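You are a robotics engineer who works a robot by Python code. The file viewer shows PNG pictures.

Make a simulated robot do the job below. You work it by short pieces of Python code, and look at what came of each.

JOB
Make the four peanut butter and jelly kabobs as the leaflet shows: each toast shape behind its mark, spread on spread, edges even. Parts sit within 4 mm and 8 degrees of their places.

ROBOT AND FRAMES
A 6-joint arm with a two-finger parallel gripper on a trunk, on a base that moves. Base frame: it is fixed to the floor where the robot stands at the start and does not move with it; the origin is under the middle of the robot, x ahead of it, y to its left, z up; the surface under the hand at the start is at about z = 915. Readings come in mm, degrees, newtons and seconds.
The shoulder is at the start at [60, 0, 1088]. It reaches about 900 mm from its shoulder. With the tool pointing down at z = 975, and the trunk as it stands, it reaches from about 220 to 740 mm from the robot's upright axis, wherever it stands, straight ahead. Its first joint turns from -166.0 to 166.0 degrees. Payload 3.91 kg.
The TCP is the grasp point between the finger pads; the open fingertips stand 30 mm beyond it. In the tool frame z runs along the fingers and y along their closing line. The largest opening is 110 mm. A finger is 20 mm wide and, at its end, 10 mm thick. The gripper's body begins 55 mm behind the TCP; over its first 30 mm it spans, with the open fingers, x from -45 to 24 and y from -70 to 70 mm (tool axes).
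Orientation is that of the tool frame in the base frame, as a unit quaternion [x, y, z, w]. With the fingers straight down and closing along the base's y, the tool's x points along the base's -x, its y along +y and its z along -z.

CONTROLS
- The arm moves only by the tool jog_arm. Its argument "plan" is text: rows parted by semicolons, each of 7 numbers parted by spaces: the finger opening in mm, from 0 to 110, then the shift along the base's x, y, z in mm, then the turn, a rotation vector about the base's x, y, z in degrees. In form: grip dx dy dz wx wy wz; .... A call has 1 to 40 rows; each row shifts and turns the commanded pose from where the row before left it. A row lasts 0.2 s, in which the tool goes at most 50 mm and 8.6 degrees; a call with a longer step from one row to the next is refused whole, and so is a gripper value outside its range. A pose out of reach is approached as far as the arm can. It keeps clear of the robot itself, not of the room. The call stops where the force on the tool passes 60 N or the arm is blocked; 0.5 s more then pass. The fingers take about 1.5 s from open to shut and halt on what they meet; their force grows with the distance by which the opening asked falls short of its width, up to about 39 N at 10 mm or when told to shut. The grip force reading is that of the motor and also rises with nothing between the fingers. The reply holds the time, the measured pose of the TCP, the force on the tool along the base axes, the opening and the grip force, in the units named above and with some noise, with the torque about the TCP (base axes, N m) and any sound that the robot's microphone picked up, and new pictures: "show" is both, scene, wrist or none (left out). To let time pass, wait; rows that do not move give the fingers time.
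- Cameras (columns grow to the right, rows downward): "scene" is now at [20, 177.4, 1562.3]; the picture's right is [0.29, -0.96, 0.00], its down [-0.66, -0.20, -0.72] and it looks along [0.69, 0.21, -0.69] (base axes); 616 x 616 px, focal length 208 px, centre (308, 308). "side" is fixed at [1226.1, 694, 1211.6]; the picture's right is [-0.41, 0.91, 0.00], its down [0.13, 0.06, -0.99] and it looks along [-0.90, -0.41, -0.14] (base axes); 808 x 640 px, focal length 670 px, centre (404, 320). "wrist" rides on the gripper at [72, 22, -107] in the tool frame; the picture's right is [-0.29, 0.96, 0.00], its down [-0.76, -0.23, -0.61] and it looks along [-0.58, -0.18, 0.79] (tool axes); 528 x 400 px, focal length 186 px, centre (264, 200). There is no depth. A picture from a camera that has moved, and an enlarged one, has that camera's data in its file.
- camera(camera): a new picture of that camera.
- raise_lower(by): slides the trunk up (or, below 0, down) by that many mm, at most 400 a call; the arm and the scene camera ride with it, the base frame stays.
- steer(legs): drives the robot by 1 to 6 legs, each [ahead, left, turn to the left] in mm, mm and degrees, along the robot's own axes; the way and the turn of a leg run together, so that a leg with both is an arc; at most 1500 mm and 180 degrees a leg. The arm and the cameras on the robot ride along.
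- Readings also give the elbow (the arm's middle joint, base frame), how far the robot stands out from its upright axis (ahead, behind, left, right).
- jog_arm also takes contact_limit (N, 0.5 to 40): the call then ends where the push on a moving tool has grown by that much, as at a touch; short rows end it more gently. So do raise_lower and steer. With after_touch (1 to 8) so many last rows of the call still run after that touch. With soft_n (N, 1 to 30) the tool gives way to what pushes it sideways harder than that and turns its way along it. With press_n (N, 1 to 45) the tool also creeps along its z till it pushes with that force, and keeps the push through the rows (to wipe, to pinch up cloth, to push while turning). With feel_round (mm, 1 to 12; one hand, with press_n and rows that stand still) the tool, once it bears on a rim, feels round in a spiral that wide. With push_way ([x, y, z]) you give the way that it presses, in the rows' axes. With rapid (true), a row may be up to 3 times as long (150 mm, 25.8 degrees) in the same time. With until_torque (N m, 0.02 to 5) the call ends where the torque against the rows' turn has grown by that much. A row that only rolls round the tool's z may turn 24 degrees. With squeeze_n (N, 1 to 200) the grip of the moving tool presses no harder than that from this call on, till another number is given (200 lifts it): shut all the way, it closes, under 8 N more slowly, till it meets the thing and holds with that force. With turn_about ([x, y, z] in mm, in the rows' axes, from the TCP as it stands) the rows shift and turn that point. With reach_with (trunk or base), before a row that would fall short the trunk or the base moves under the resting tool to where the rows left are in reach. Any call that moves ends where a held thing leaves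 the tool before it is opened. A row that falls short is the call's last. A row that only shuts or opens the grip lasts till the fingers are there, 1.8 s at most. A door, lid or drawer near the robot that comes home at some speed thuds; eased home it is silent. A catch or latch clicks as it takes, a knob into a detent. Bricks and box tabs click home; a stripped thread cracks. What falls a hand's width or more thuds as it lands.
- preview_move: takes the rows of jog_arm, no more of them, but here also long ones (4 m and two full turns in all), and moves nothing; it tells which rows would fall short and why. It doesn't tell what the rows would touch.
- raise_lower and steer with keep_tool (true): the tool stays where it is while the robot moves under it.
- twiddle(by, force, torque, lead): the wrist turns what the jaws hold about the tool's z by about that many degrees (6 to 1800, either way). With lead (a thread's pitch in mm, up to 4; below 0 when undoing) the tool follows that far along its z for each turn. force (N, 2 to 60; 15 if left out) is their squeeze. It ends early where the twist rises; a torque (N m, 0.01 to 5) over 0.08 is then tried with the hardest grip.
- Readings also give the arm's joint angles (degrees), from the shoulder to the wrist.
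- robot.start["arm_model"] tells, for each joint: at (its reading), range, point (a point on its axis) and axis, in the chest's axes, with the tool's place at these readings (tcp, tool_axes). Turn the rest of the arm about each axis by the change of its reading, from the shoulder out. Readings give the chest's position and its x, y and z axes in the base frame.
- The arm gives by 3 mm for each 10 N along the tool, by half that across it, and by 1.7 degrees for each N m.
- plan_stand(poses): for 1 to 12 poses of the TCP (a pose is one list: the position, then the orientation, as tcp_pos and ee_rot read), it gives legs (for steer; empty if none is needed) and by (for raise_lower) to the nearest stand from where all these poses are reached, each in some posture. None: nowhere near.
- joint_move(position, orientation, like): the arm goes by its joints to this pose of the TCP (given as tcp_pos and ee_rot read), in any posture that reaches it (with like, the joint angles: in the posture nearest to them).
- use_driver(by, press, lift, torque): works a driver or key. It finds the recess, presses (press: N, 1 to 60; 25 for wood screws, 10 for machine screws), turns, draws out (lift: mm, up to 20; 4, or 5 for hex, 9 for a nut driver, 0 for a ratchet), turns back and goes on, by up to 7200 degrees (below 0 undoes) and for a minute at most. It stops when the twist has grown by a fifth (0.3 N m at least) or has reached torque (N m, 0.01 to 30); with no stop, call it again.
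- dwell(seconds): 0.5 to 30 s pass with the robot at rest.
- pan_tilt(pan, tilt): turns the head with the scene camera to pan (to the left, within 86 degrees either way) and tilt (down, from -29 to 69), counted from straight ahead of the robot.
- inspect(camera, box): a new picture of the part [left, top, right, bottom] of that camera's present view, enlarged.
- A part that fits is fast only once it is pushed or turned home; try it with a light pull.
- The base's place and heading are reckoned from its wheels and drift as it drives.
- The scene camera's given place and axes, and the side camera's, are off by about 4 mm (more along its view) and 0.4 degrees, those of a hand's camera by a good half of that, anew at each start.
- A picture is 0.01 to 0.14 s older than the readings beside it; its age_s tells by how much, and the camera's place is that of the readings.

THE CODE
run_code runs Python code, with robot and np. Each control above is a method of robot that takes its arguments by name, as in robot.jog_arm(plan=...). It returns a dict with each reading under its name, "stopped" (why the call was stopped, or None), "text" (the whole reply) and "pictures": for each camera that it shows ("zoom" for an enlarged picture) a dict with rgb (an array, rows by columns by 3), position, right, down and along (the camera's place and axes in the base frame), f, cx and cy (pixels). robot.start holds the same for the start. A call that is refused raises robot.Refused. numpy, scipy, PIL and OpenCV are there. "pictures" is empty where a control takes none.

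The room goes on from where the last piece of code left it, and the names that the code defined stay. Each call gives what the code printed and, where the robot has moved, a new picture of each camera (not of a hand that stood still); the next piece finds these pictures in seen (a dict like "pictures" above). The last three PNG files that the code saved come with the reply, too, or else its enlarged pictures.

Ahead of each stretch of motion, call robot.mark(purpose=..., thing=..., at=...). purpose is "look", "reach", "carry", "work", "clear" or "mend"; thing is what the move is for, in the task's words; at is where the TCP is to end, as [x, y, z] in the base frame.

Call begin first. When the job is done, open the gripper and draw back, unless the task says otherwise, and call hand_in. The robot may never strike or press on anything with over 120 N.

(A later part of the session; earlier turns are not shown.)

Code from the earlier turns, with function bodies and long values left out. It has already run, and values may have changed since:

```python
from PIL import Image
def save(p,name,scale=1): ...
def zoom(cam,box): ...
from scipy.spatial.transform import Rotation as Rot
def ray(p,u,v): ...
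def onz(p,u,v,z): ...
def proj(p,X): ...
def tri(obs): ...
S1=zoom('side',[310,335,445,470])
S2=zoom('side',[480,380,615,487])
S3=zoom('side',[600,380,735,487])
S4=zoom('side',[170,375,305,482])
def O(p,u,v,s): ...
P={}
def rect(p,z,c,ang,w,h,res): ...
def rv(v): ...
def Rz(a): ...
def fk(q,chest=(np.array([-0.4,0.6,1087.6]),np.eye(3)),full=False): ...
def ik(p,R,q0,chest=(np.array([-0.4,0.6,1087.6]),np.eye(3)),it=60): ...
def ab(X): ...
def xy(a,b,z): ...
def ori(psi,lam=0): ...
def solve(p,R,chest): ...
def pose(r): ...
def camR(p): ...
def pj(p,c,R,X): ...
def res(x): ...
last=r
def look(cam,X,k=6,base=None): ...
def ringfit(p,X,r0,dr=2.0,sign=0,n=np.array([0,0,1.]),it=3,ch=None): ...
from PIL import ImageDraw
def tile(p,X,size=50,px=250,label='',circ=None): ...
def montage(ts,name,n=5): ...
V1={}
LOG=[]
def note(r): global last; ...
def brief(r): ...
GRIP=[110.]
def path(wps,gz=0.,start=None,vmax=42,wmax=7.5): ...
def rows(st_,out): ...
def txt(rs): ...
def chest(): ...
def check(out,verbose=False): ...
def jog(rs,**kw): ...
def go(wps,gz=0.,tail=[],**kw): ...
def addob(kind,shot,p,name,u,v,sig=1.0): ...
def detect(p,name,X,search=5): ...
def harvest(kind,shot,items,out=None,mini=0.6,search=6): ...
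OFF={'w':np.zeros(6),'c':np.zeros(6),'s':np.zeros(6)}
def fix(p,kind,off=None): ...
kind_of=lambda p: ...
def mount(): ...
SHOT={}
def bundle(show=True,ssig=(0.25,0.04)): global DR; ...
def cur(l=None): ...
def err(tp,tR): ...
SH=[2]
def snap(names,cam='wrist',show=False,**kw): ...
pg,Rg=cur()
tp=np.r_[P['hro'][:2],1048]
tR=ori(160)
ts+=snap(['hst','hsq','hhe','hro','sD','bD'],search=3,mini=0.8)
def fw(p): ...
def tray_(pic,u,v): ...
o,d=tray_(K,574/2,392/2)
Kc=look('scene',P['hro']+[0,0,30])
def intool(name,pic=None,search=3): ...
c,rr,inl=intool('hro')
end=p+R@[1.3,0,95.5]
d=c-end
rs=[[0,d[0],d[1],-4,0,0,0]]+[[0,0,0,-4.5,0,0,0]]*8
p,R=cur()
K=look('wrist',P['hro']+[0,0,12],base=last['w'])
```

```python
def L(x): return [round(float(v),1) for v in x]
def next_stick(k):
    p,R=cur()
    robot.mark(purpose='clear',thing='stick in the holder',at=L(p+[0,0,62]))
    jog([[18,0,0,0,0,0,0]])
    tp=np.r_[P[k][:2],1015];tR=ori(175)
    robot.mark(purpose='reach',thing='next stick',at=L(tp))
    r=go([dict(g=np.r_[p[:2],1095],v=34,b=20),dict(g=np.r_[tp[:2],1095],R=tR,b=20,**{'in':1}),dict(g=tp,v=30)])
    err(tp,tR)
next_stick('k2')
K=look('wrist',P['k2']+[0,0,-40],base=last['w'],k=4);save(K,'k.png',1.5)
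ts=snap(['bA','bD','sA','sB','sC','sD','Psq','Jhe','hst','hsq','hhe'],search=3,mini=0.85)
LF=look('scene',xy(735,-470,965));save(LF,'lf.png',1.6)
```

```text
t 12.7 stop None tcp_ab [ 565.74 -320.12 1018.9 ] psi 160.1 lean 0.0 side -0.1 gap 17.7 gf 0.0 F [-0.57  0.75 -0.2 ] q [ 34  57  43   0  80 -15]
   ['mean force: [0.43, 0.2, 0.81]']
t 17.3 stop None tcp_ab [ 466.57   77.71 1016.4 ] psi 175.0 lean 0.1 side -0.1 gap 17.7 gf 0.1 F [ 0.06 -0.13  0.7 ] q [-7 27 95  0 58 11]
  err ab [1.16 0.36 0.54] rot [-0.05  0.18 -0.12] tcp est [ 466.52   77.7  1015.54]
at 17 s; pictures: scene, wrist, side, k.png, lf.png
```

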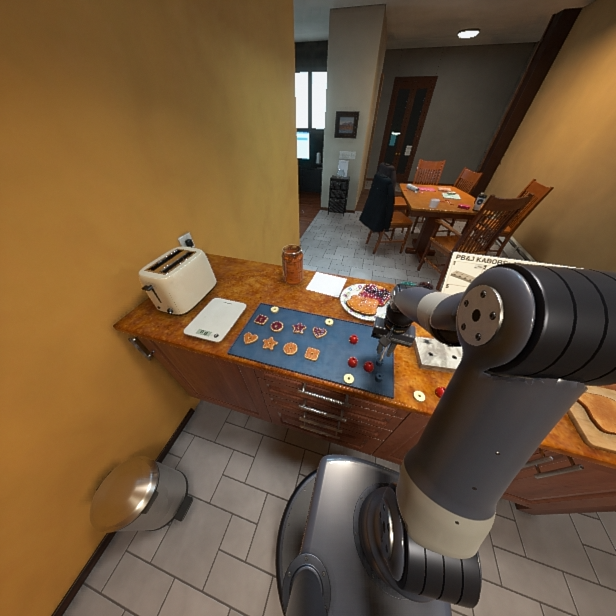

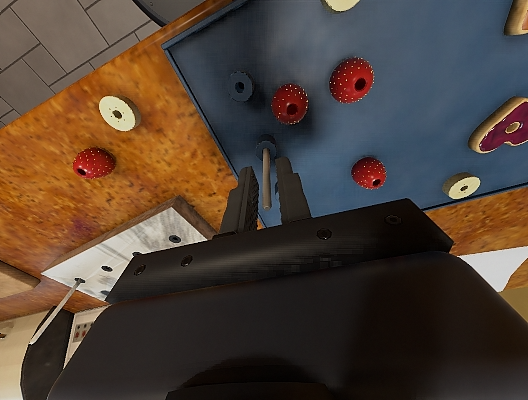

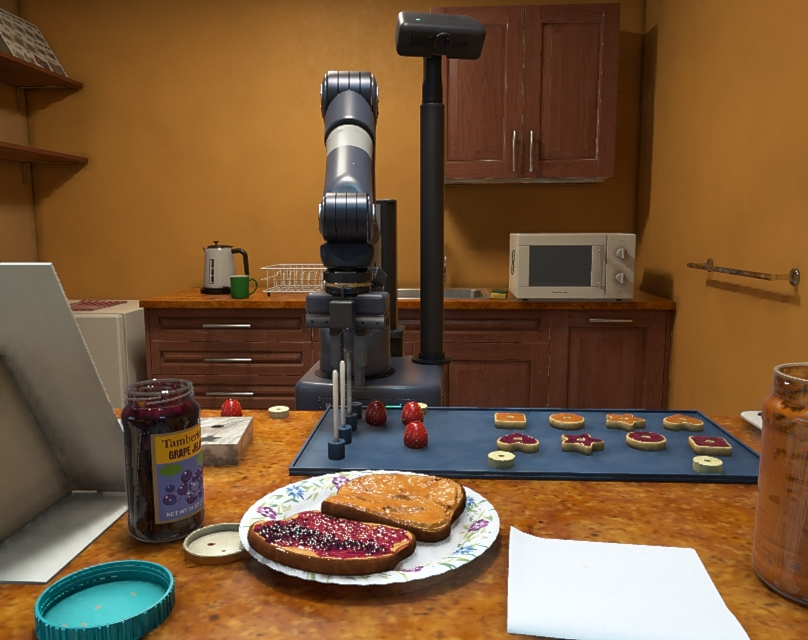

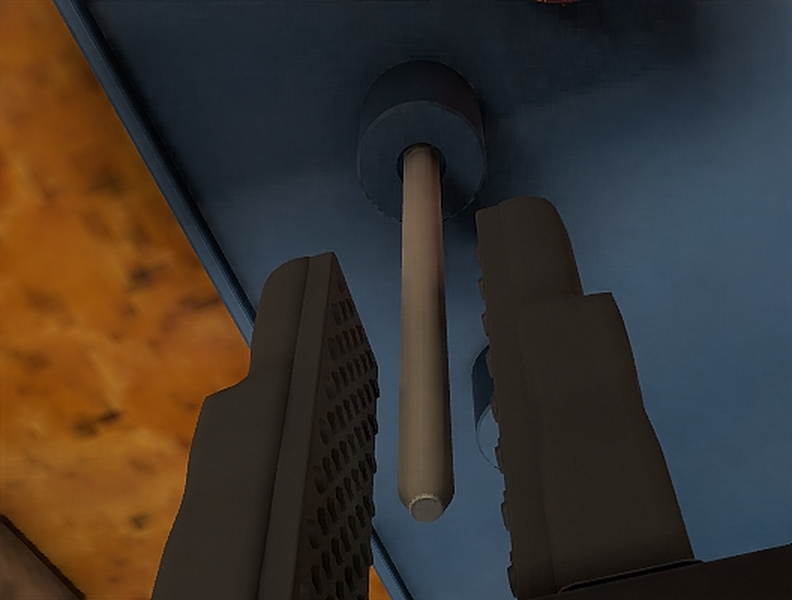

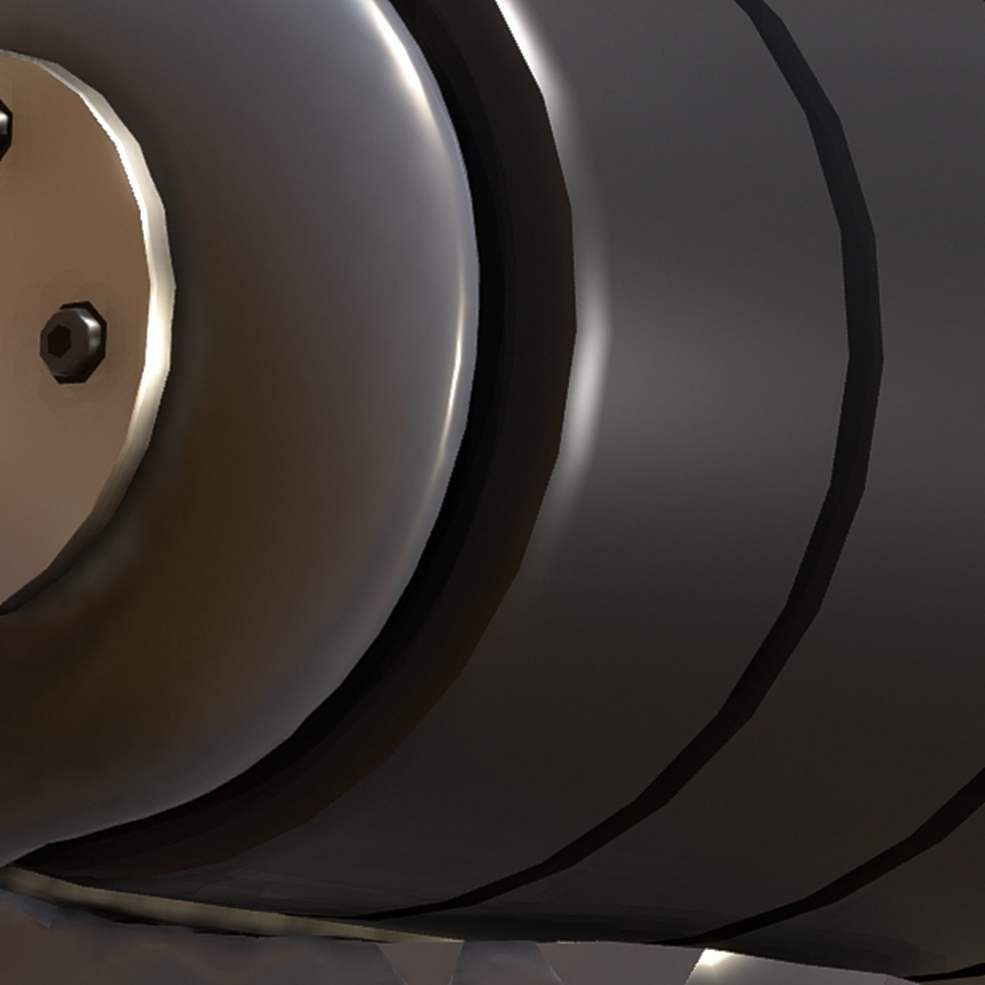

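```python
def carry_stick(k,h,psi):
    global END
    jog([[0,0,0,0,0,0,0]],squeeze_n=20)
    pg,Rg=cur();t=Rg.T@(P[k]-pg);END=np.array([t[0]+0.4,0,t[2]+111.5]);print('END',END)
    tR=ori(psi);tp=P[h]+[0,0,7]-tR@END
    robot.mark(purpose='carry',thing='stick into its hole in the holder',at=L(tp-[0,0,28]))
    go([dict(g=pg+[0,0,62],v=28,b=22),dict(g=tp+[0,0,24],R=tR,b=12,**{'in':1}),dict(g=tp,v=18)])
    err(tp,tR)
    K=look('wrist',P[h]+[0,0,12],base=last['w']);p,R=cur()
    im=Image.fromarray(K['rgb'].astype(np.uint8)).crop((164,110,364,260)).resize((800,600),Image.LANCZOS);d=ImageDraw.Draw(im)
    th=np.linspace(0,6.3,40);uv=(proj(fix(K,'w'),p+(END+[0,0,-3]+3*np.c_[np.cos(th),np.sin(th),0*th])@R.T)-[164,110])*4
    d.line([tuple(x) for x in uv],fill=(0,255,0));im.save('k.png')
    c,rr,inl=intool(h,K);print('hole',ab(c),rr,inl,'d',ab(c-(p+R@END)))
carry_stick('k2','hhe',160)
ts=snap(['hst','hsq','hhe','sD','bD'],search=3,mini=0.85)
```

```text
t 18.3 stop None tcp_ab [ 466.63   77.58 1016.4 ] psi 175.0 lean 0.3 side -0.2 gap 5.1 gf 19.0 F [ 0.36  0.4  -0.1 ] q [-7 27 95  0 58 11]
   ['mean force: [0.11, -0.06, 0.01]']
END [ 1.68  0.   95.36]
t 22.3 stop None tcp_ab [ 553.78 -244.8  1046.4 ] psi 160.1 lean 0.1 side -0.1 gap 5.0 gf 18.8 F [-0.18 -0.47 -0.4 ] q [29 47 56  0 77 -9]
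  err ab [-2.45 -0.39 -0.26] rot [-0.08  0.01  0.03] tcp est [ 553.67 -244.52 1047.12]
hole [ 555.11 -244.    945.02] 8.44 0.9 d [ 3.04  0.08 -6.74]
at 22 s; pictures: scene, wrist, side, k.png
```

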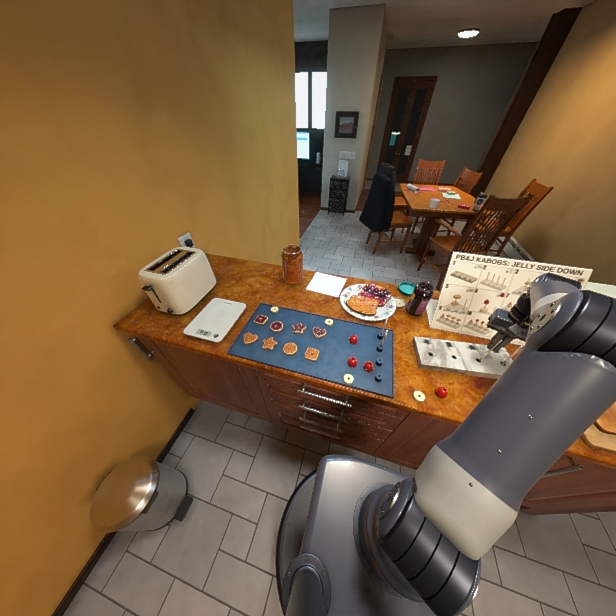

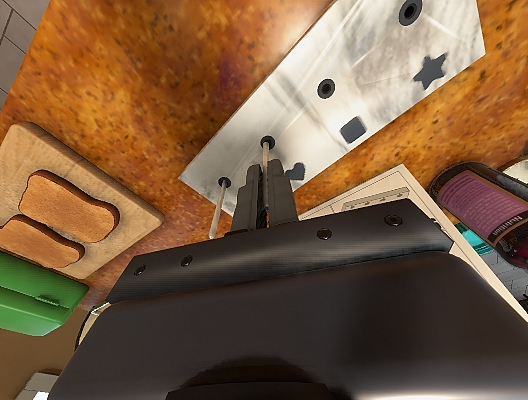

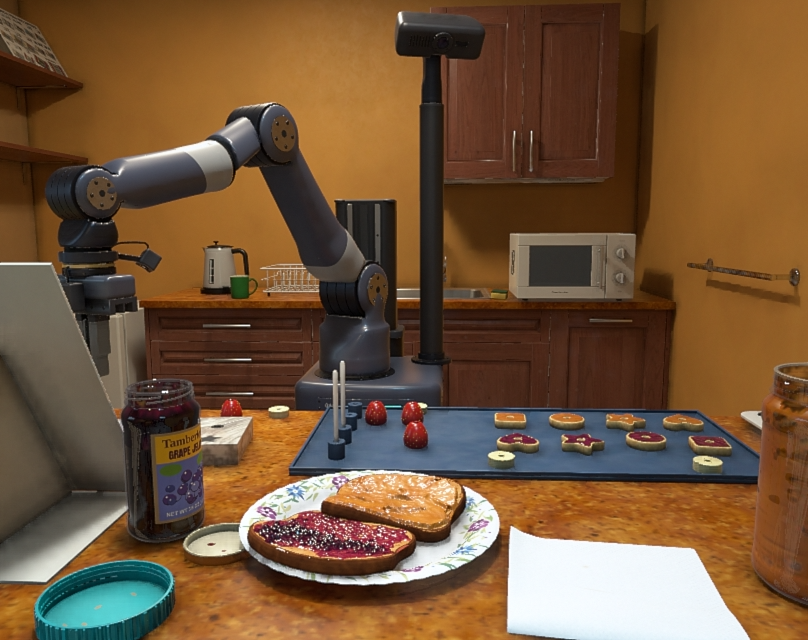

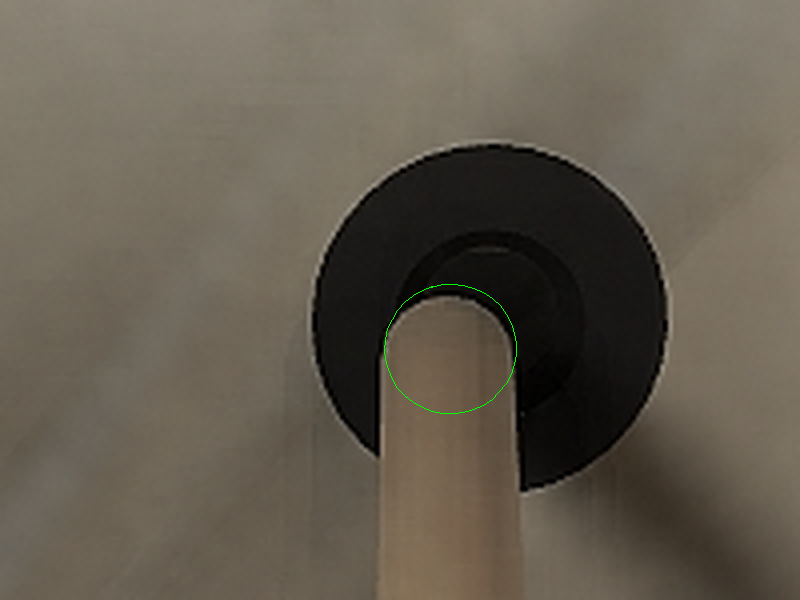

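```python
def insert(h,adj=(0,0),k=1.0):
    c,rr,inl=intool(h);p,R=cur();d=c-(p+R@END)+xy(adj[0],adj[1],0);d[:2]*=k
    n=-d[2]+18
    rs=[[0,d[0],d[1],-2.5,0,0,0]]+[[0,0,0,-(n-2.5)/5,0,0,0]]*5+[[0,0,0,-1.5,0,0,0]]*5
    r=jog(rs,contact_limit=7)
    p,R=cur();e=p+R@END;print('end',ab(e),'depth',P[h][2]-e[2]);return P[h][2]-e[2]
dep=insert('hhe',(-0.4,0))
if 18.5<dep<23.5:
    next_stick('k3')
    K=look('wrist',P['k3']+[0,0,-40],base=last['w'],k=4);save(K,'k.png',1.2)
    ts=snap(['bD','sA','sB','sC','sD','hst','hsq'],search=3,mini=0.85)
```

```text
t 25.1 stop stopped in row 11: the force on the tool changed by as much as was asked; the commanded pose now lies on the row's line, as far along as the tool got tcp_ab [ 556.54 -244.55 1019.5 ] psi 160.1 lean -0.2 side 0.3 gap 5.0 gf 19.1 F [0.01 2.02 2.4 ] q [ 29  49  58   0  73 -10]
   ["stopped in row 11: the force on the tool changed by as much as was asked; the commanded pose now lies on the row's line, as far along as the tool got"]
end [ 555.91 -244.28  924.95] depth 20.06612470215498
t 25.9 stop None tcp_ab [ 559.07 -246.36 1018.3 ] psi 160.1 lean -0.2 side 0.3 gap 17.9 gf 0.0 F [-0.05 -0.41  0.3 ] q [ 29  49  57   0  73 -10]
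   ['mean force: [-0.32, 0.38, 0.75]']
t 29.5 stop None tcp_ab [ 525.94   78.47 1016.9 ] psi 174.8 lean 0.2 side -0.1 gap 17.9 gf 0.0 F [0.33 0.3  0.  ] q [-6 35 83  0 63 11]
  err ab [1.72 2.31 2.44] rot [-0.05  0.11 -0.12] tcp est [ 527.3    79.12 1017.44]
at 29 s; pictures: scene, wrist, side, k.png
```

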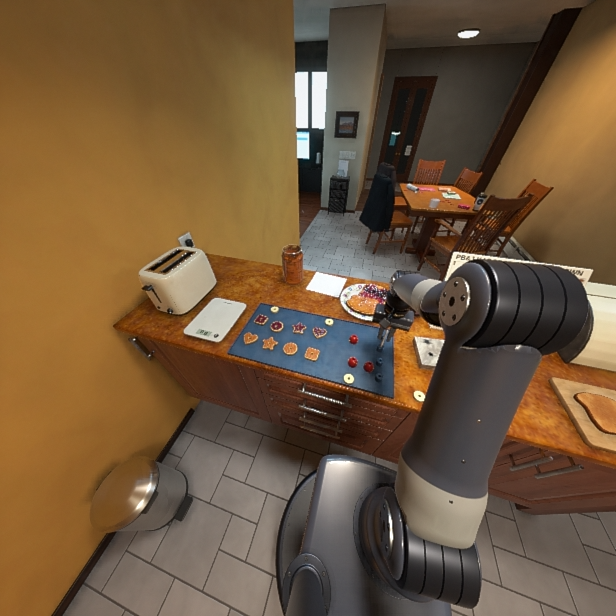

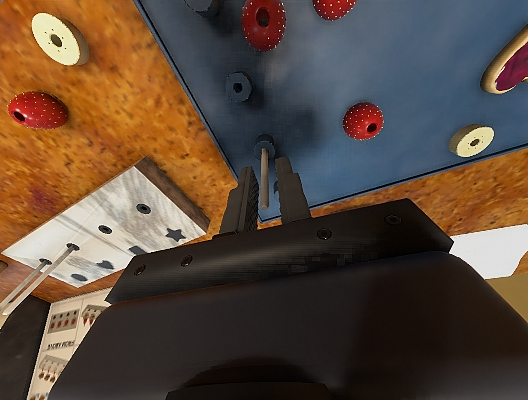

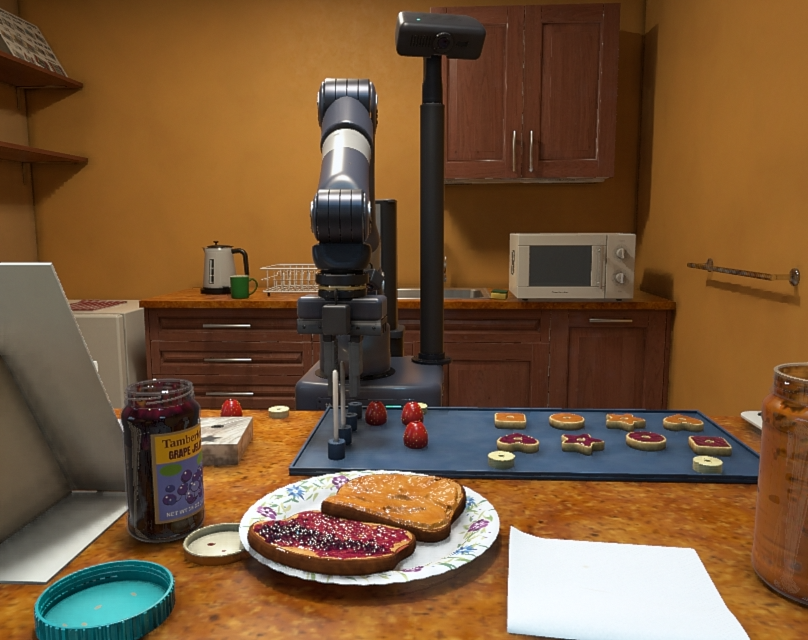

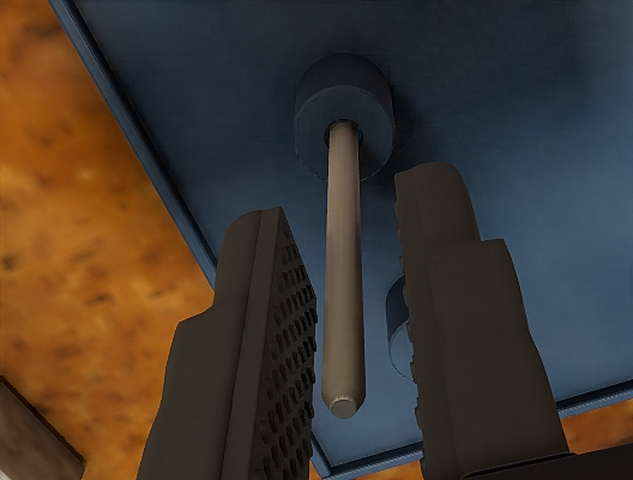

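```python
bundle()
for i,l in enumerate(LOG):
    p,R=cur(l);print(i,ab(p),'read-cam',ab(l['p']-p),'rot',np.degrees(Rot.from_matrix(l['R']@R.T).as_rotvec()),SHOT.get(i+1,''))
p,R=cur();print('k3 in tool',R.T@(P['k3']-p))
o,d=tray_(K,344/1.2,408/1.2);print(o+d*(-14.3-o[2])/d[2])
```

```text
rms {'w': 0.34, 'c': 0.27, 's': 0.25} fing [-1.87 -1.97 -1.05 -2.12 -0.63 -1.23  1.6   4.24 -1.37 -0.54 -0.52 -1.39
  0.64  2.86]
OFF {'w': array([-2.3 , -0.78,  1.8 ,  0.32, -0.28, -0.03]), 'c': array([-0.22,  0.23,  0.72, -0.2 ,  0.27, -0.06]), 's': array([-12.95,   3.53,  -0.8 ,   0.05,   0.51,   0.4 ])} DR [0.74 0.96 0.46] sd w [0.33 0.4  0.84 0.08 0.05 0.06]
true mount [  71.49   20.25 -104.54] given [  71.27   22.59 -106.45]
worst [('w', 0, 'k1', [-1.3, -0.2]), ('w', 0, 'sB', [-1.1, -0.4]), ('w', 4, 'sB', [0.8, 0.5]), ('c', 0, 'k3', [-0.7, -0.6])]
shots {6: [-0.04, 0.37, 0.22, -0.04, -0.02, 0.02], 9: [-0.07, 0.33, -0.11, -0.02, 0.01, -0.0], 11: [0.07, -0.15, -0.18, 0.02, 0.01, 0.0], 14: [-0.36, -0.54, 0.03, 0.02, -0.04, 0.03]}
0 [ 327.5  -146.86 1163.73] read-cam [-1.21 -0.57 -0.33] rot [-0.06 -0.08 -0.04] [ 0.02  0.02 -0.13  0.01  0.    0.01]
1 [ 358.46    6.67 1162.75] read-cam [-0.44 -0.33  0.25] rot [-0.05 -0.02 -0.13] [ 0.38 -0.34  0.3   0.04  0.06  0.  ]
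2 [ 409.15   81.04 1073.63] read-cam [-0.74  0.8  -0.73] rot [0.04 0.15 0.01] 
3 [ 407.08   77.02 1014.23] read-cam [0.06 0.6  0.57] rot [-0.12 -0.12 -0.02] [ 0.57  0.58 -0.47 -0.03  0.06 -0.02]
4 [ 407.1    77.07 1015.56] read-cam [-0.53 -0.42 -0.26] rot [0.02 0.02 0.01] 
5 [ 564.78 -318.71 1050.16] read-cam [ 1.23 -0.98 -0.16] rot [ 0.26 -0.16 -0.05] [-0.04  0.37  0.22 -0.04 -0.02  0.02]
6 [ 564.05 -320.17 1019.84] read-cam [ 1.24 -0.31 -0.14] rot [0.   0.01 0.06] 
7 [ 564.83 -320.51 1018.32] read-cam [0.91 0.39 0.58] rot [ 0.09  0.15 -0.18] 
8 [ 466.4    77.71 1015.46] read-cam [0.18 0.   0.94] rot [ 0.   -0.05  0.13] [-0.07  0.33 -0.11 -0.02  0.01 -0.  ]
9 [ 466.47   77.49 1015.43] read-cam [0.17 0.09 0.97] rot [-0.04  0.02  0.15] 
10 [ 553.55 -244.46 1047.02] read-cam [ 0.23 -0.33 -0.62] rot [-0.02  0.14  0.06] [ 0.07 -0.15 -0.18  0.02  0.01  0.  ]
11 [ 556.94 -245.42 1020.29] read-cam [-0.4   0.87 -0.79] rot [-0.06 -0.08  0.07] 
12 [ 558.61 -246.43 1018.02] read-cam [0.46 0.07 0.28] rot [-0.04 -0.14  0.01] 
13 [ 527.3    79.12 1017.44] read-cam [-1.36 -0.65 -0.54] rot [-0.06  0.12 -0.08] [-0.36 -0.54  0.03  0.02 -0.04  0.03]
k3 in tool [  0.47  -2.   -14.32]
[  0.02  -1.63 -14.3 ]
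at 29 s; pictures: none, as the robot has not moved
```

```python
def cur(l=None):
    l=LOG[-1] if l is None else l
    Mp,MR=mount();R=l['cR']@MR.T;return l['cp']-R@Mp,R
def carry_stick(k,h,psi):
    global END
    p,R=cur();t=R.T@(P[k]-p);sh=R@[0,0.85*t[1],0] if abs(t[1])>0.8 else np.zeros(3)
    jog(([[12,*sh,0,0,0]] if sh.any() else [])+[[0,0,0,0,0,0,0]],squeeze_n=20)
    pg,Rg=cur();t2=Rg.T@(P[k]-pg);t=(t+t2)/2;END=np.array([t[0],0,t[2]+111.5]);print('END',END,t2)
    tR=ori(psi);tp=P[h]+[0,0,7]-tR@END
    robot.mark(purpose='carry',thing='stick into its hole in the holder',at=L(tp-[0,0,28]))
    go([dict(g=pg+[0,0,62],v=28,b=22),dict(g=tp+[0,0,24],R=tR,b=12,**{'in':1}),dict(g=tp,v=18)])
    err(tp,tR)
    K=look('wrist',P[h]+[0,0,12],base=last['w']);p,R=cur()
    im=Image.fromarray(K['rgb'].astype(np.uint8)).crop((164,110,364,260)).resize((800,600),Image.LANCZOS);d=ImageDraw.Draw(im)
    th=np.linspace(0,6.3,40);uv=(proj(fix(K,'w'),p+(END+[0,0,-3]+3*np.c_[np.cos(th),np.sin(th),0*th])@R.T)-[164,110])*4
    d.line([tuple(x) for x in uv],fill=(0,255,0));im.save('k.png')
    c,rr,inl=intool(h,K);print('hole',ab(c),rr,inl,'d',ab(c-(p+R@END)))
carry_stick('k3','hsq',165)
ts=snap(['hst','hsq','sD','bD'],search=3,mini=0.85)
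```

```text
t 30.6 stop None tcp_ab [ 526.65   77.24 1017.4 ] psi 174.8 lean 0.1 side -0.2 gap 5.1 gf 18.7 F [-0.63  0.02  1.7 ] q [-6 35 83  0 63 11]
END [ 0.07  0.   97.3 ] [ -0.33   0.25 -14.08]
t 33.3 stop None tcp_ab [ 545.81 -166.8  1045.9 ] psi 165.2 lean -0.5 side -0.0 gap 5.1 gf 19.0 F [-0.04 -1.8   0.5 ] q [22 40 68  0 72 -8]
  err ab [-1.75  0.39 -2.37] rot [-0.2  -0.26  0.27] tcp est [ 545.09 -167.07 1046.32]
hole [ 546.27 -167.1   944.39] 8.48 0.91 d [ 0.79  0.29 -4.63]
at 33 s; pictures: scene, wrist, side, k.png
```

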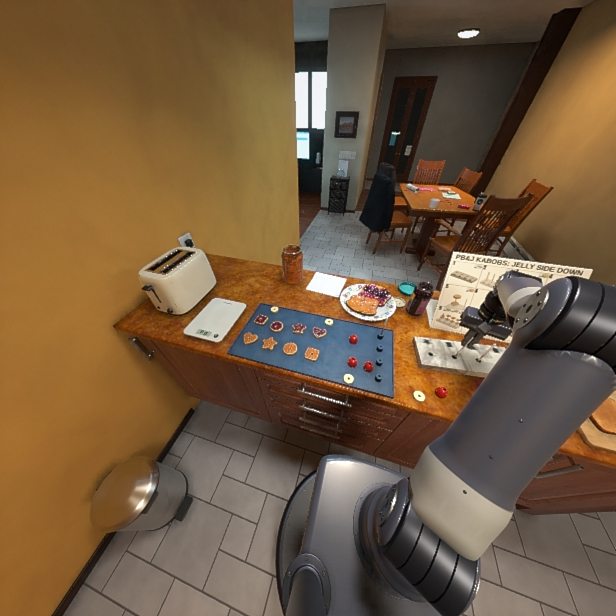

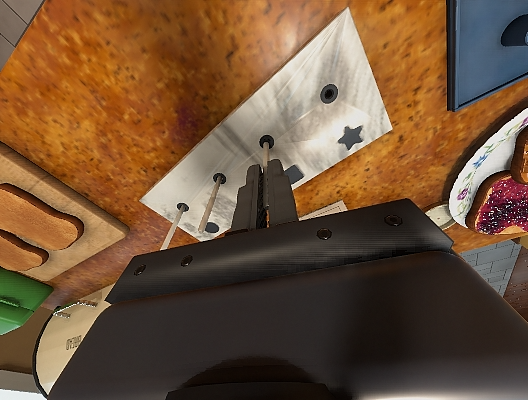

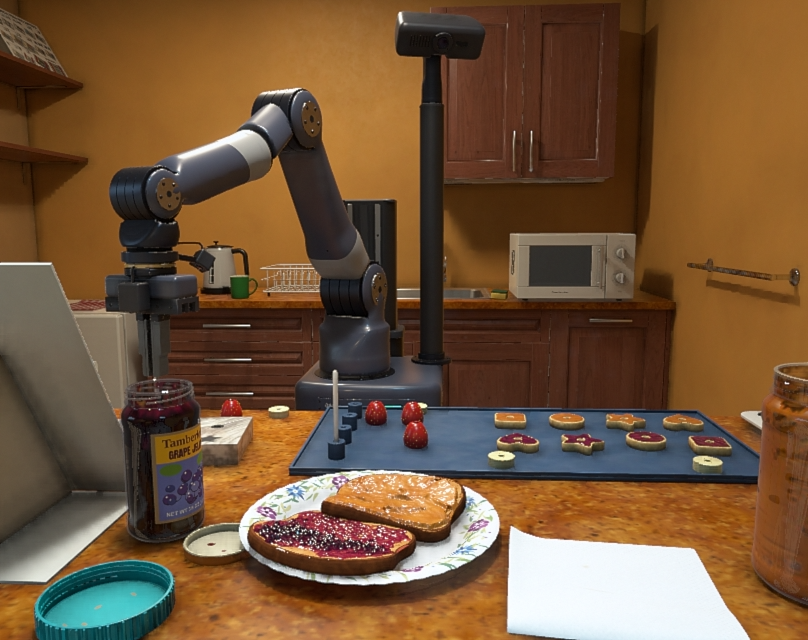

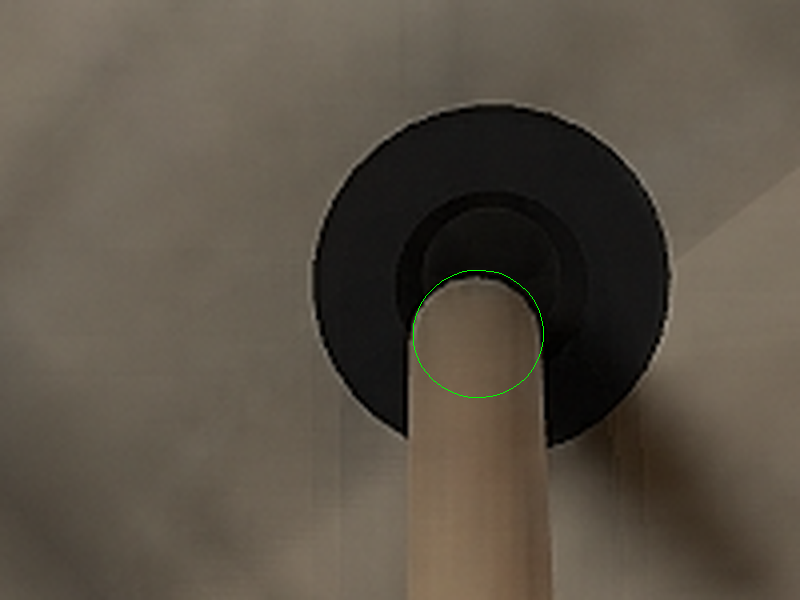

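```python
CS=dict(p=np.zeros(3),R=np.eye(3),O=[],OR=[]);HIST=[]
def est():
    p,R=cur();l=LOG[-1];return (p+l['p'])/2,Rot.from_matrix([R,l['R']]).mean().as_matrix()
def track(stopped=False):
    p,R=est();o=p-CS['p'];oR=CS['R'].T@R
    if stopped:
        for x in CS['O']: x[2]=o[2]
    CS['O']=(CS['O']+[o])[-6:];CS['OR']=(CS['OR']+[oR])[-6:];HIST.append((ab(p),ab(o)))
def cmd():
    return CS['p']+np.mean(CS['O'],0),CS['R']@Rot.from_matrix(np.array(CS['OR'])).mean().as_matrix()
track()
def jog(rs,**kw):
    rs=np.round(np.array(rs,float),3);r=robot.jog_arm(plan=txt(rs),show='none',**kw);GRIP[0]=float(rs[-1][0]);note(r)
    for x in rs: CS['p']=CS['p']+x[1:4];CS['R']=rv(x[4:7])@CS['R']
    track(bool(r['stopped']));brief(r);print('   actual-cmd',ab(est()[0]-cmd()[0]));return r
def go(wps,gz=0.,tail=[],rel=False,**kw):
    s,out=path(wps,gz,start=cur() if rel else cmd());assert check(out),'limits'
    rs=rows(s,out)
    if len(tail): rs=np.vstack([rs,tail])
    for i in range(0,len(rs),40):
        r=jog(rs[i:i+40],**kw)
        if r['stopped']: break
    return r
dep=insert('hsq',(-0.3,0))
if 18<dep<23.5:
    next_stick('k4')
    K=look('wrist',P['k4']+[0,0,-40],base=last['w'],k=4);save(K,'k.png',1.2)
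    ts=snap(['bD','sA','sB','sC','sD','hst','bB'],search=3,mini=0.85)
    p,R=cur();print('k4 in tool',R.T@(P['k4']-p))
```

```text
t 35.7 stop None tcp_ab [ 546.22 -167.71 1020.3 ] psi 165.2 lean -0.5 side 0.1 gap 5.1 gf 18.6 F [-0.76  1.67  3.9 ] q [22 42 70  0 68 -8]
   actual-cmd [ 0.1  -0.35  2.43]
end [ 546.5  -167.04  924.06] depth 20.320203569879823
t 36.6 stop None tcp_ab [ 545.04 -167.15 1019.  ] psi 165.1 lean -0.3 side 0.1 gap 17.9 gf 0.0 F [ 0.13 -0.8   0.1 ] q [22 42 70  0 68 -8]
   ['mean force: [-0.05, 0.35, 0.96]']
   actual-cmd [-0.65 -0.15  0.13]
t 39.9 stop None tcp_ab [ 587.64   74.94 1014.3 ] psi 174.8 lean 0.2 side 0.1 gap 17.9 gf 0.1 F [ 1.57 -0.38  0.1 ] q [-5 43 69  0 68 10]
   actual-cmd [ 1.08 -0.74 -0.29]
  err ab [ 1.49 -0.31 -0.06] rot [ 0.09  0.12 -0.04] tcp est [ 587.74   76.3  1014.94]
k4 in tool [  1.55   0.2  -16.75]
at 40 s; pictures: scene, wrist, side, k.png
```

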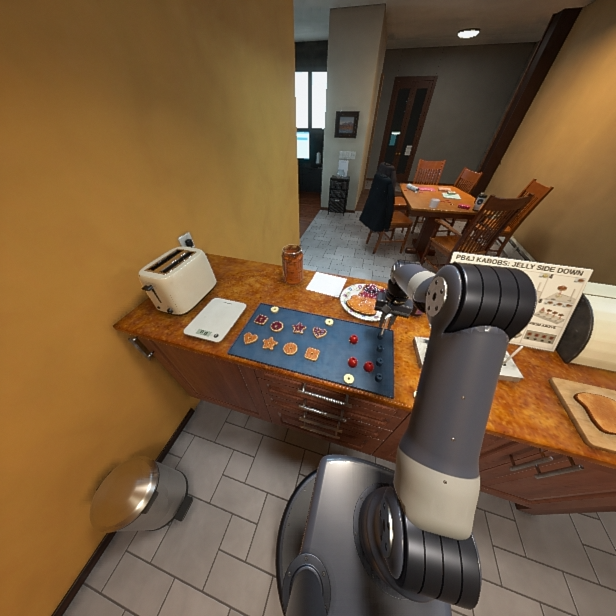

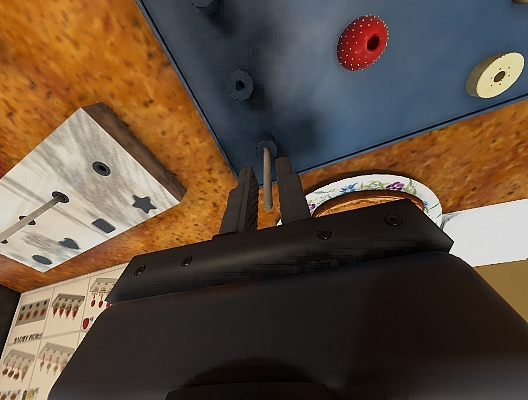

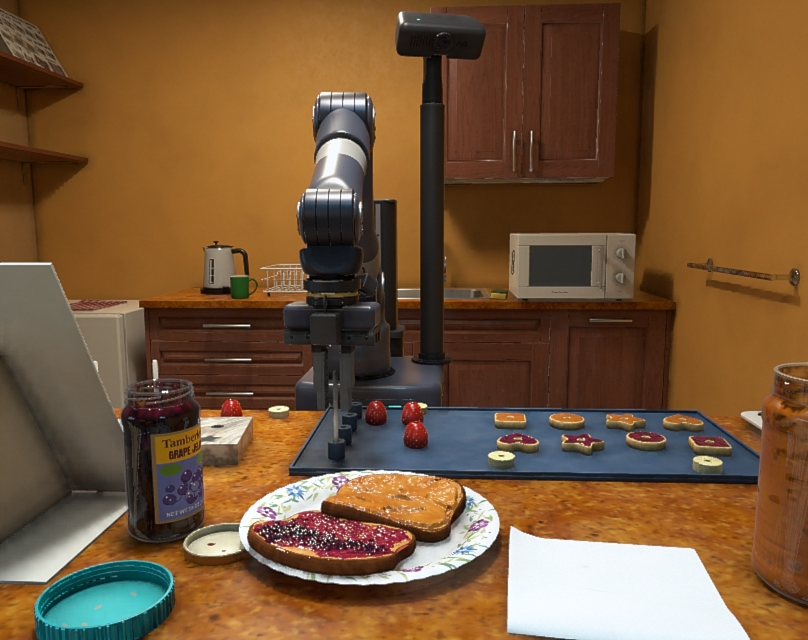

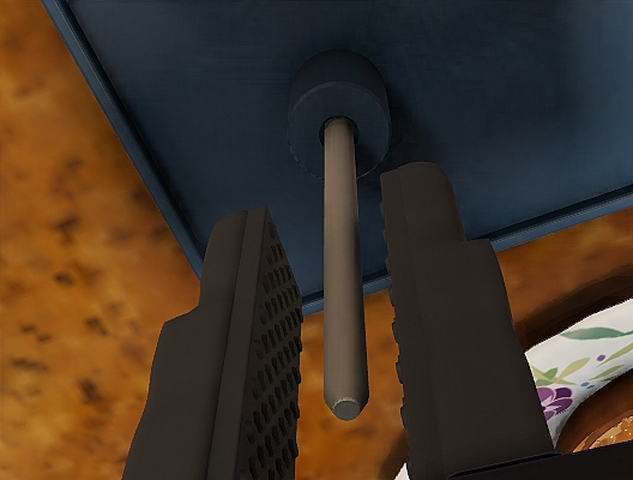

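```python
LF=zoom('scene',[505,300,575,360]);save(LF,'lf.png',1.5)
print([h[1] for h in HIST])
for x in CS['O']: x[2]=CS['O'][-1][2]
carry_stick('k4','hst',175)
ts=snap(['hst','sD','bD','sA','sB','sC'],search=3,mini=0.85)
```

```text
[array([ 545.45, -166.94, 1046.11]), array([ 545.65, -167.63, 1050.96]), array([ 544.58, -167.51, 1048.73]), array([ 546.66, -168.35, 1048.22])]
t 40.8 stop None tcp_ab [ 588.35   75.41 1014.1 ] psi 174.8 lean 0.2 side 0.0 gap 4.9 gf 19.6 F [-0.13 -0.06 -0.2 ] q [-5 43 69  0 68 10]
   ['mean force: [-0.18, 0.12, 0.07]']
   actual-cmd [ 0.61 -0.56  0.18]
END [ 0.93  0.   95.07] [  0.32   0.71 -16.1 ]
t 43.3 stop None tcp_ab [ 538.39  -91.05 1047.3 ] psi 174.8 lean 0.5 side 0.1 gap 4.9 gf 18.5 F [-0.34 -0.62  0.3 ] q [ 14  36  75   0  69 -10]
   actual-cmd [-0.64  0.28  0.38]
  err ab [-0.93  0.51 -0.06] rot [-0.    0.36 -0.09] tcp est [ 538.07  -90.7  1046.27]
hole [537.84 -90.87 944.26] 8.48 0.92 d [ 1.29 -0.25 -6.95]
at 43 s; pictures: scene, wrist, side, lf.png, k.png
```

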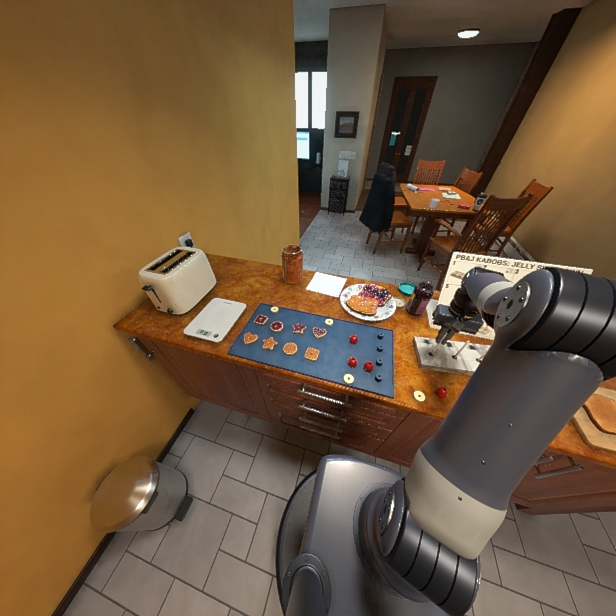

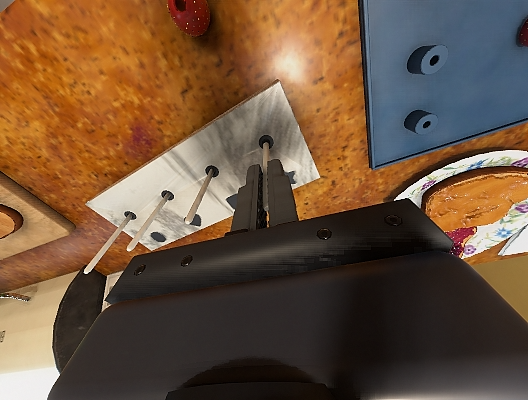

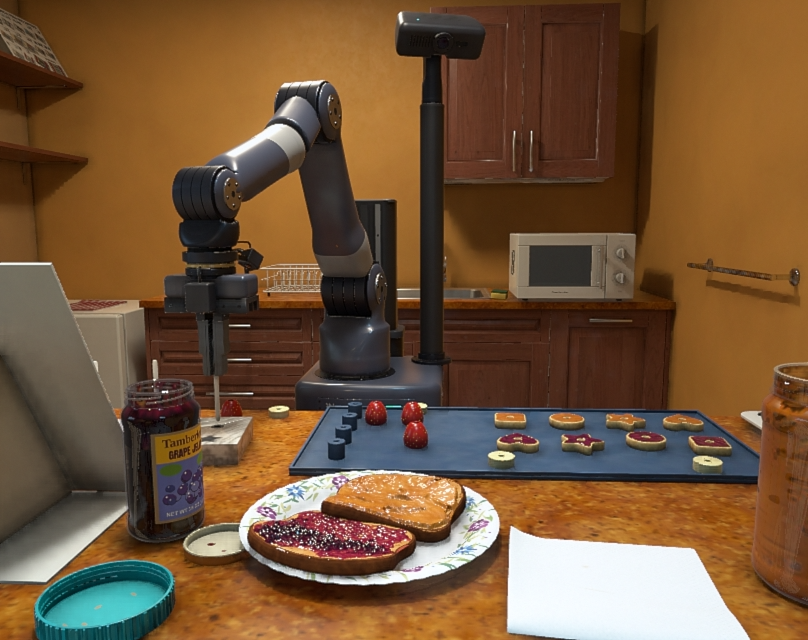

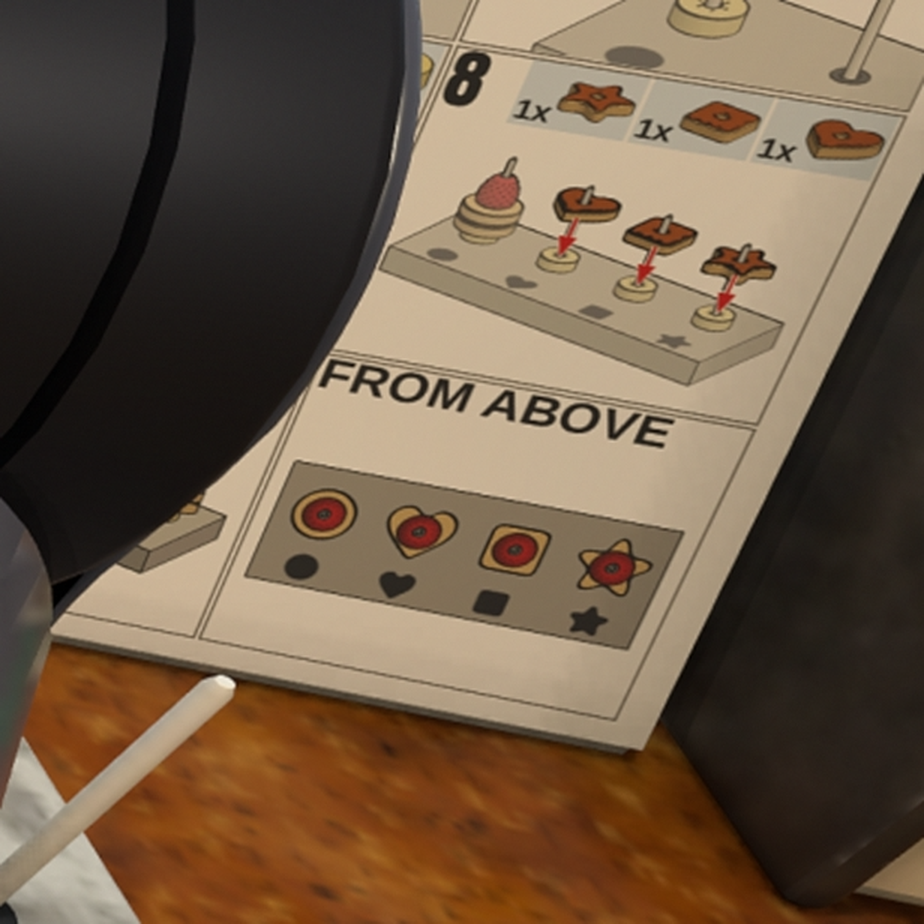

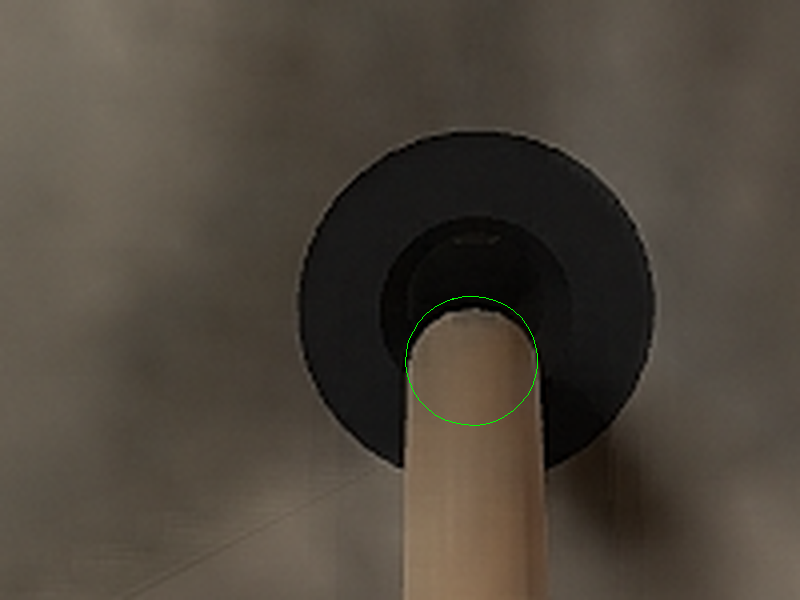

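```python
dep=insert('hst',(-0.6,0))
ts=[]
for k in ['sq','he','ro']:
    P['t'+k]=P['h'+k]+[0,0,91.3]
    pw=look('wrist',P['t'+k],base=last['w']);ts.append(tile(fix(pw,'w'),P['t'+k],size=20,px=300,label='w '+k));V1['tw',k]=pw
ps=look('side',P['tsq']);V1['ts']=ps
u,v=proj(fix(ps,'s'),P['tsq']);print(u,v)
im=Image.fromarray(ps['rgb'].astype(np.uint8)).crop((int(u)-50,int(v)-50,int(u)+50,int(v)+50)).resize((300,300),Image.LANCZOS);ts.append(np.array(im))
montage(ts,'m.png',4)
def bottom(pic,u,v,name,r):
    o,d=ray(fix(pic,'s'),u/1.3,v/1.3);t=(np.linalg.norm(P[name][:2]-o[:2])-r)/np.linalg.norm(d[:2]);return (o+t*d)[2]
print('bB',P['bB'][2],bottom(S2,166,625,'bB',15.9),bottom(S2,166,695,'bB',15.9))
print('bD',P['bD'][2],bottom(S4,846,287,'bD',15.9),bottom(S4,846,341,'bD',15.9))
print('Pro',P['Pro'][2],bottom(S2,676,333,'Pro',25),bottom(S2,676,391,'Pro',25))
print('Jro',P['Jro'][2],bottom(S3,359,489,'Jro',25),bottom(S3,359,555,'Jro',25))
print('sC',P['sC'][2],bottom(S1,761,701,'sC',11))
```

```text
t 46.0 stop stopped in row 11: the force on the tool changed by as much as was asked; the commanded pose now lies on the row's line, as far along as the tool got tcp_ab [ 539.2   -91.46 1018.6 ] psi 174.8 lean 0.2 side 0.0 gap 4.9 gf 19.5 F [-0.7   0.69  1.9 ] q [ 14  38  76   0  66 -10]
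   ["stopped in row 11: the force on the tool changed by as much as was asked; the commanded pose now lies on the row's line, as far along as the tool got"]
   actual-cmd [-0.31 -0.39  0.  ]
end [537.85 -92.26 923.35] depth 20.911034179912235
426.6747989906862 319.6072968550589
bB 931.1744210747559 930.8234712420419 919.6184284189362
bD 925.6764338160075 925.0754184073485 914.0083036373462
Pro 931.2359897793963 930.8072816332017 919.8766844160679
Jro 931.1752415238614 930.737827338862 919.4510009616283
sC 952.0475947875011 919.897480144469
at 46 s; pictures: scene, wrist, side, m.png
```

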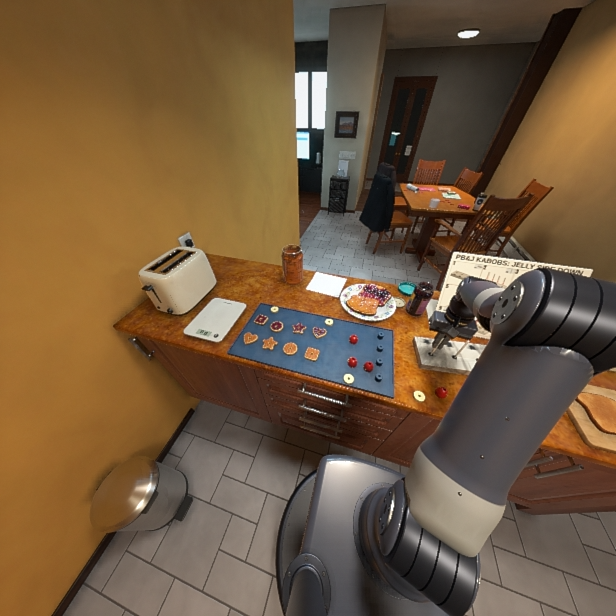

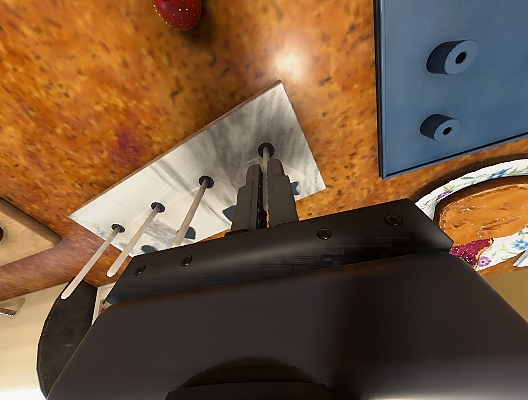

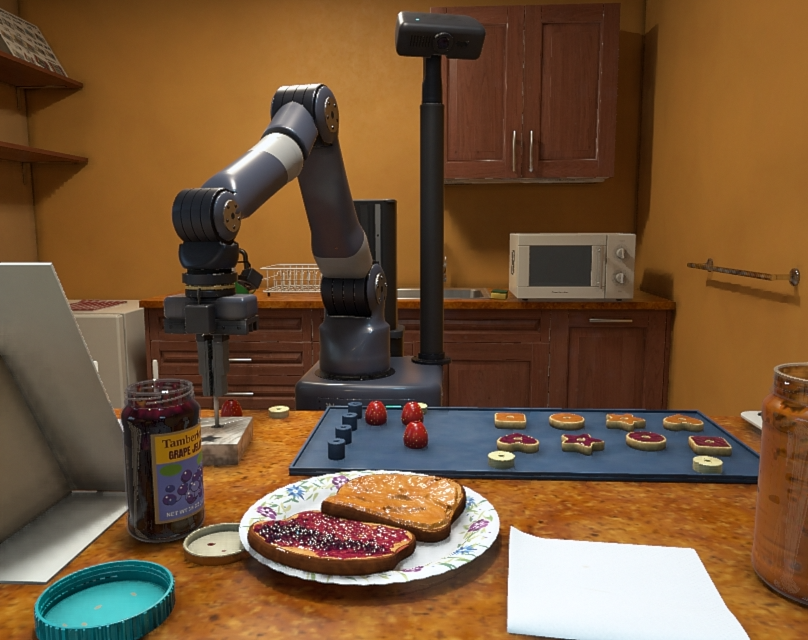

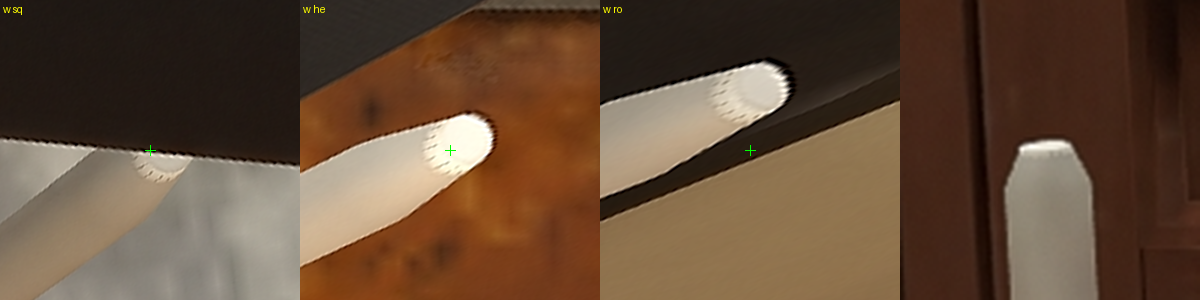

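```python
def tclick(kind,shot,p,name,X,i,j,size,px,sig=1.0):
    c=X+xy((px/2-j)*size/px,(px/2-i)*size/px,0);u,v=proj(fix(p,kind),c);addob(kind,shot,p,name,u,v,sig)
tclick('w',len(LOG),V1['tw','he'],'the',P['the'],167,143,20,300);tclick('w',len(LOG),V1['tw','ro'],'tro',P['tro'],163,88,20,300)
addob('c',1,LF,'tro',225/1.5,682/1.5,2);addob('s',1,V1['ts'],'tsq',376+146/3,269+146/3,1.5)
ts=snap(['hsq','hhe','hro','hst','sD'],search=2,mini=0.8)
bundle(show=False)
for k in ['hst','hsq','hhe','hro','tsq','the','tro','bD','sD']: print(k,ab(P[k]))
def gpose(c,floor,psi,lam,clear=2.0,hmid=6):
    """TCP pose that holds a flat part with its axis at c; returns p,R"""
    R=ori(psi,lam);s=-np.sign(lam) if lam else 1.;ex=xy(np.cos(np.radians(psi)),np.sin(np.radians(psi)),0)
    corner=np.r_[c[:2],floor+clear]+s*ex*10*(1-abs(lam)/45)
    return corner-R@[s*10,0,30],R
p,R=cur()
robot.mark(purpose='clear',thing='stick in the holder',at=L(p+[0,0,62]))
jog([[20,0,0,0,0,0,0]])
tp,tR=gpose(P['bD'],P['bD'][2]-11.8,170,-25);G=tp+24*tR[:,2]
robot.mark(purpose='reach',thing='banana slice',at=L(tp))
p,R=cmd();g0=p+24*R[:,2]
r=go([dict(g=np.r_[g0[:2],1062],v=34,b=12,grip=26),dict(g=np.r_[G[:2],1050],R=tR,b=30,grip=50,**{'in':1}),dict(g=G+[0,0,7],v=36)],gz=24)
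err(tp+[0,0,7],tR)
ts=snap(['bD','sD','hst','hsq','hhe','hro'],search=3,mini=0.8);montage(ts,'m.png',6)
```

```text
hst [538.38 -91.17 944.07]
hsq [ 547.09 -167.5   944.18]
hhe [ 555.85 -243.81  944.25]
hro [ 564.72 -320.14  944.27]
tsq [ 546.91 -167.85 1035.92]
the [ 555.96 -243.61 1035.84]
tro [ 568.56 -319.74 1035.7 ]
bD [382.7  -45.8  925.39]
sD [ 412.2  -111.91  946.15]
t 46.5 stop None tcp_ab [ 538.93  -91.04 1018.4 ] psi 174.7 lean 0.4 side 0.2 gap 19.8 gf 0.1 F [ 0.29 -0.64  0.9 ] q [ 14  38  76   0  66 -10]
   ['mean force: [0.11, 0.16, 0.81]']
   actual-cmd [-0.19  0.31 -0.18]
t 49.6 stop None tcp_ab [375.28 -45.23 955.9 ] psi 170.0 lean -25.0 side -0.4 gap 50.5 gf 0.0 F [ 0.36 -0.46  0.3 ] q [ 15  18 130  17   8 -22]
   actual-cmd [ 0.37 -0.61  1.87]
  err ab [ 0.75 -0.8   2.59] rot [-0.27  0.03  0.06] tcp est [375.52 -45.2  956.59]
at 50 s; pictures: scene, wrist, side, m.png
```

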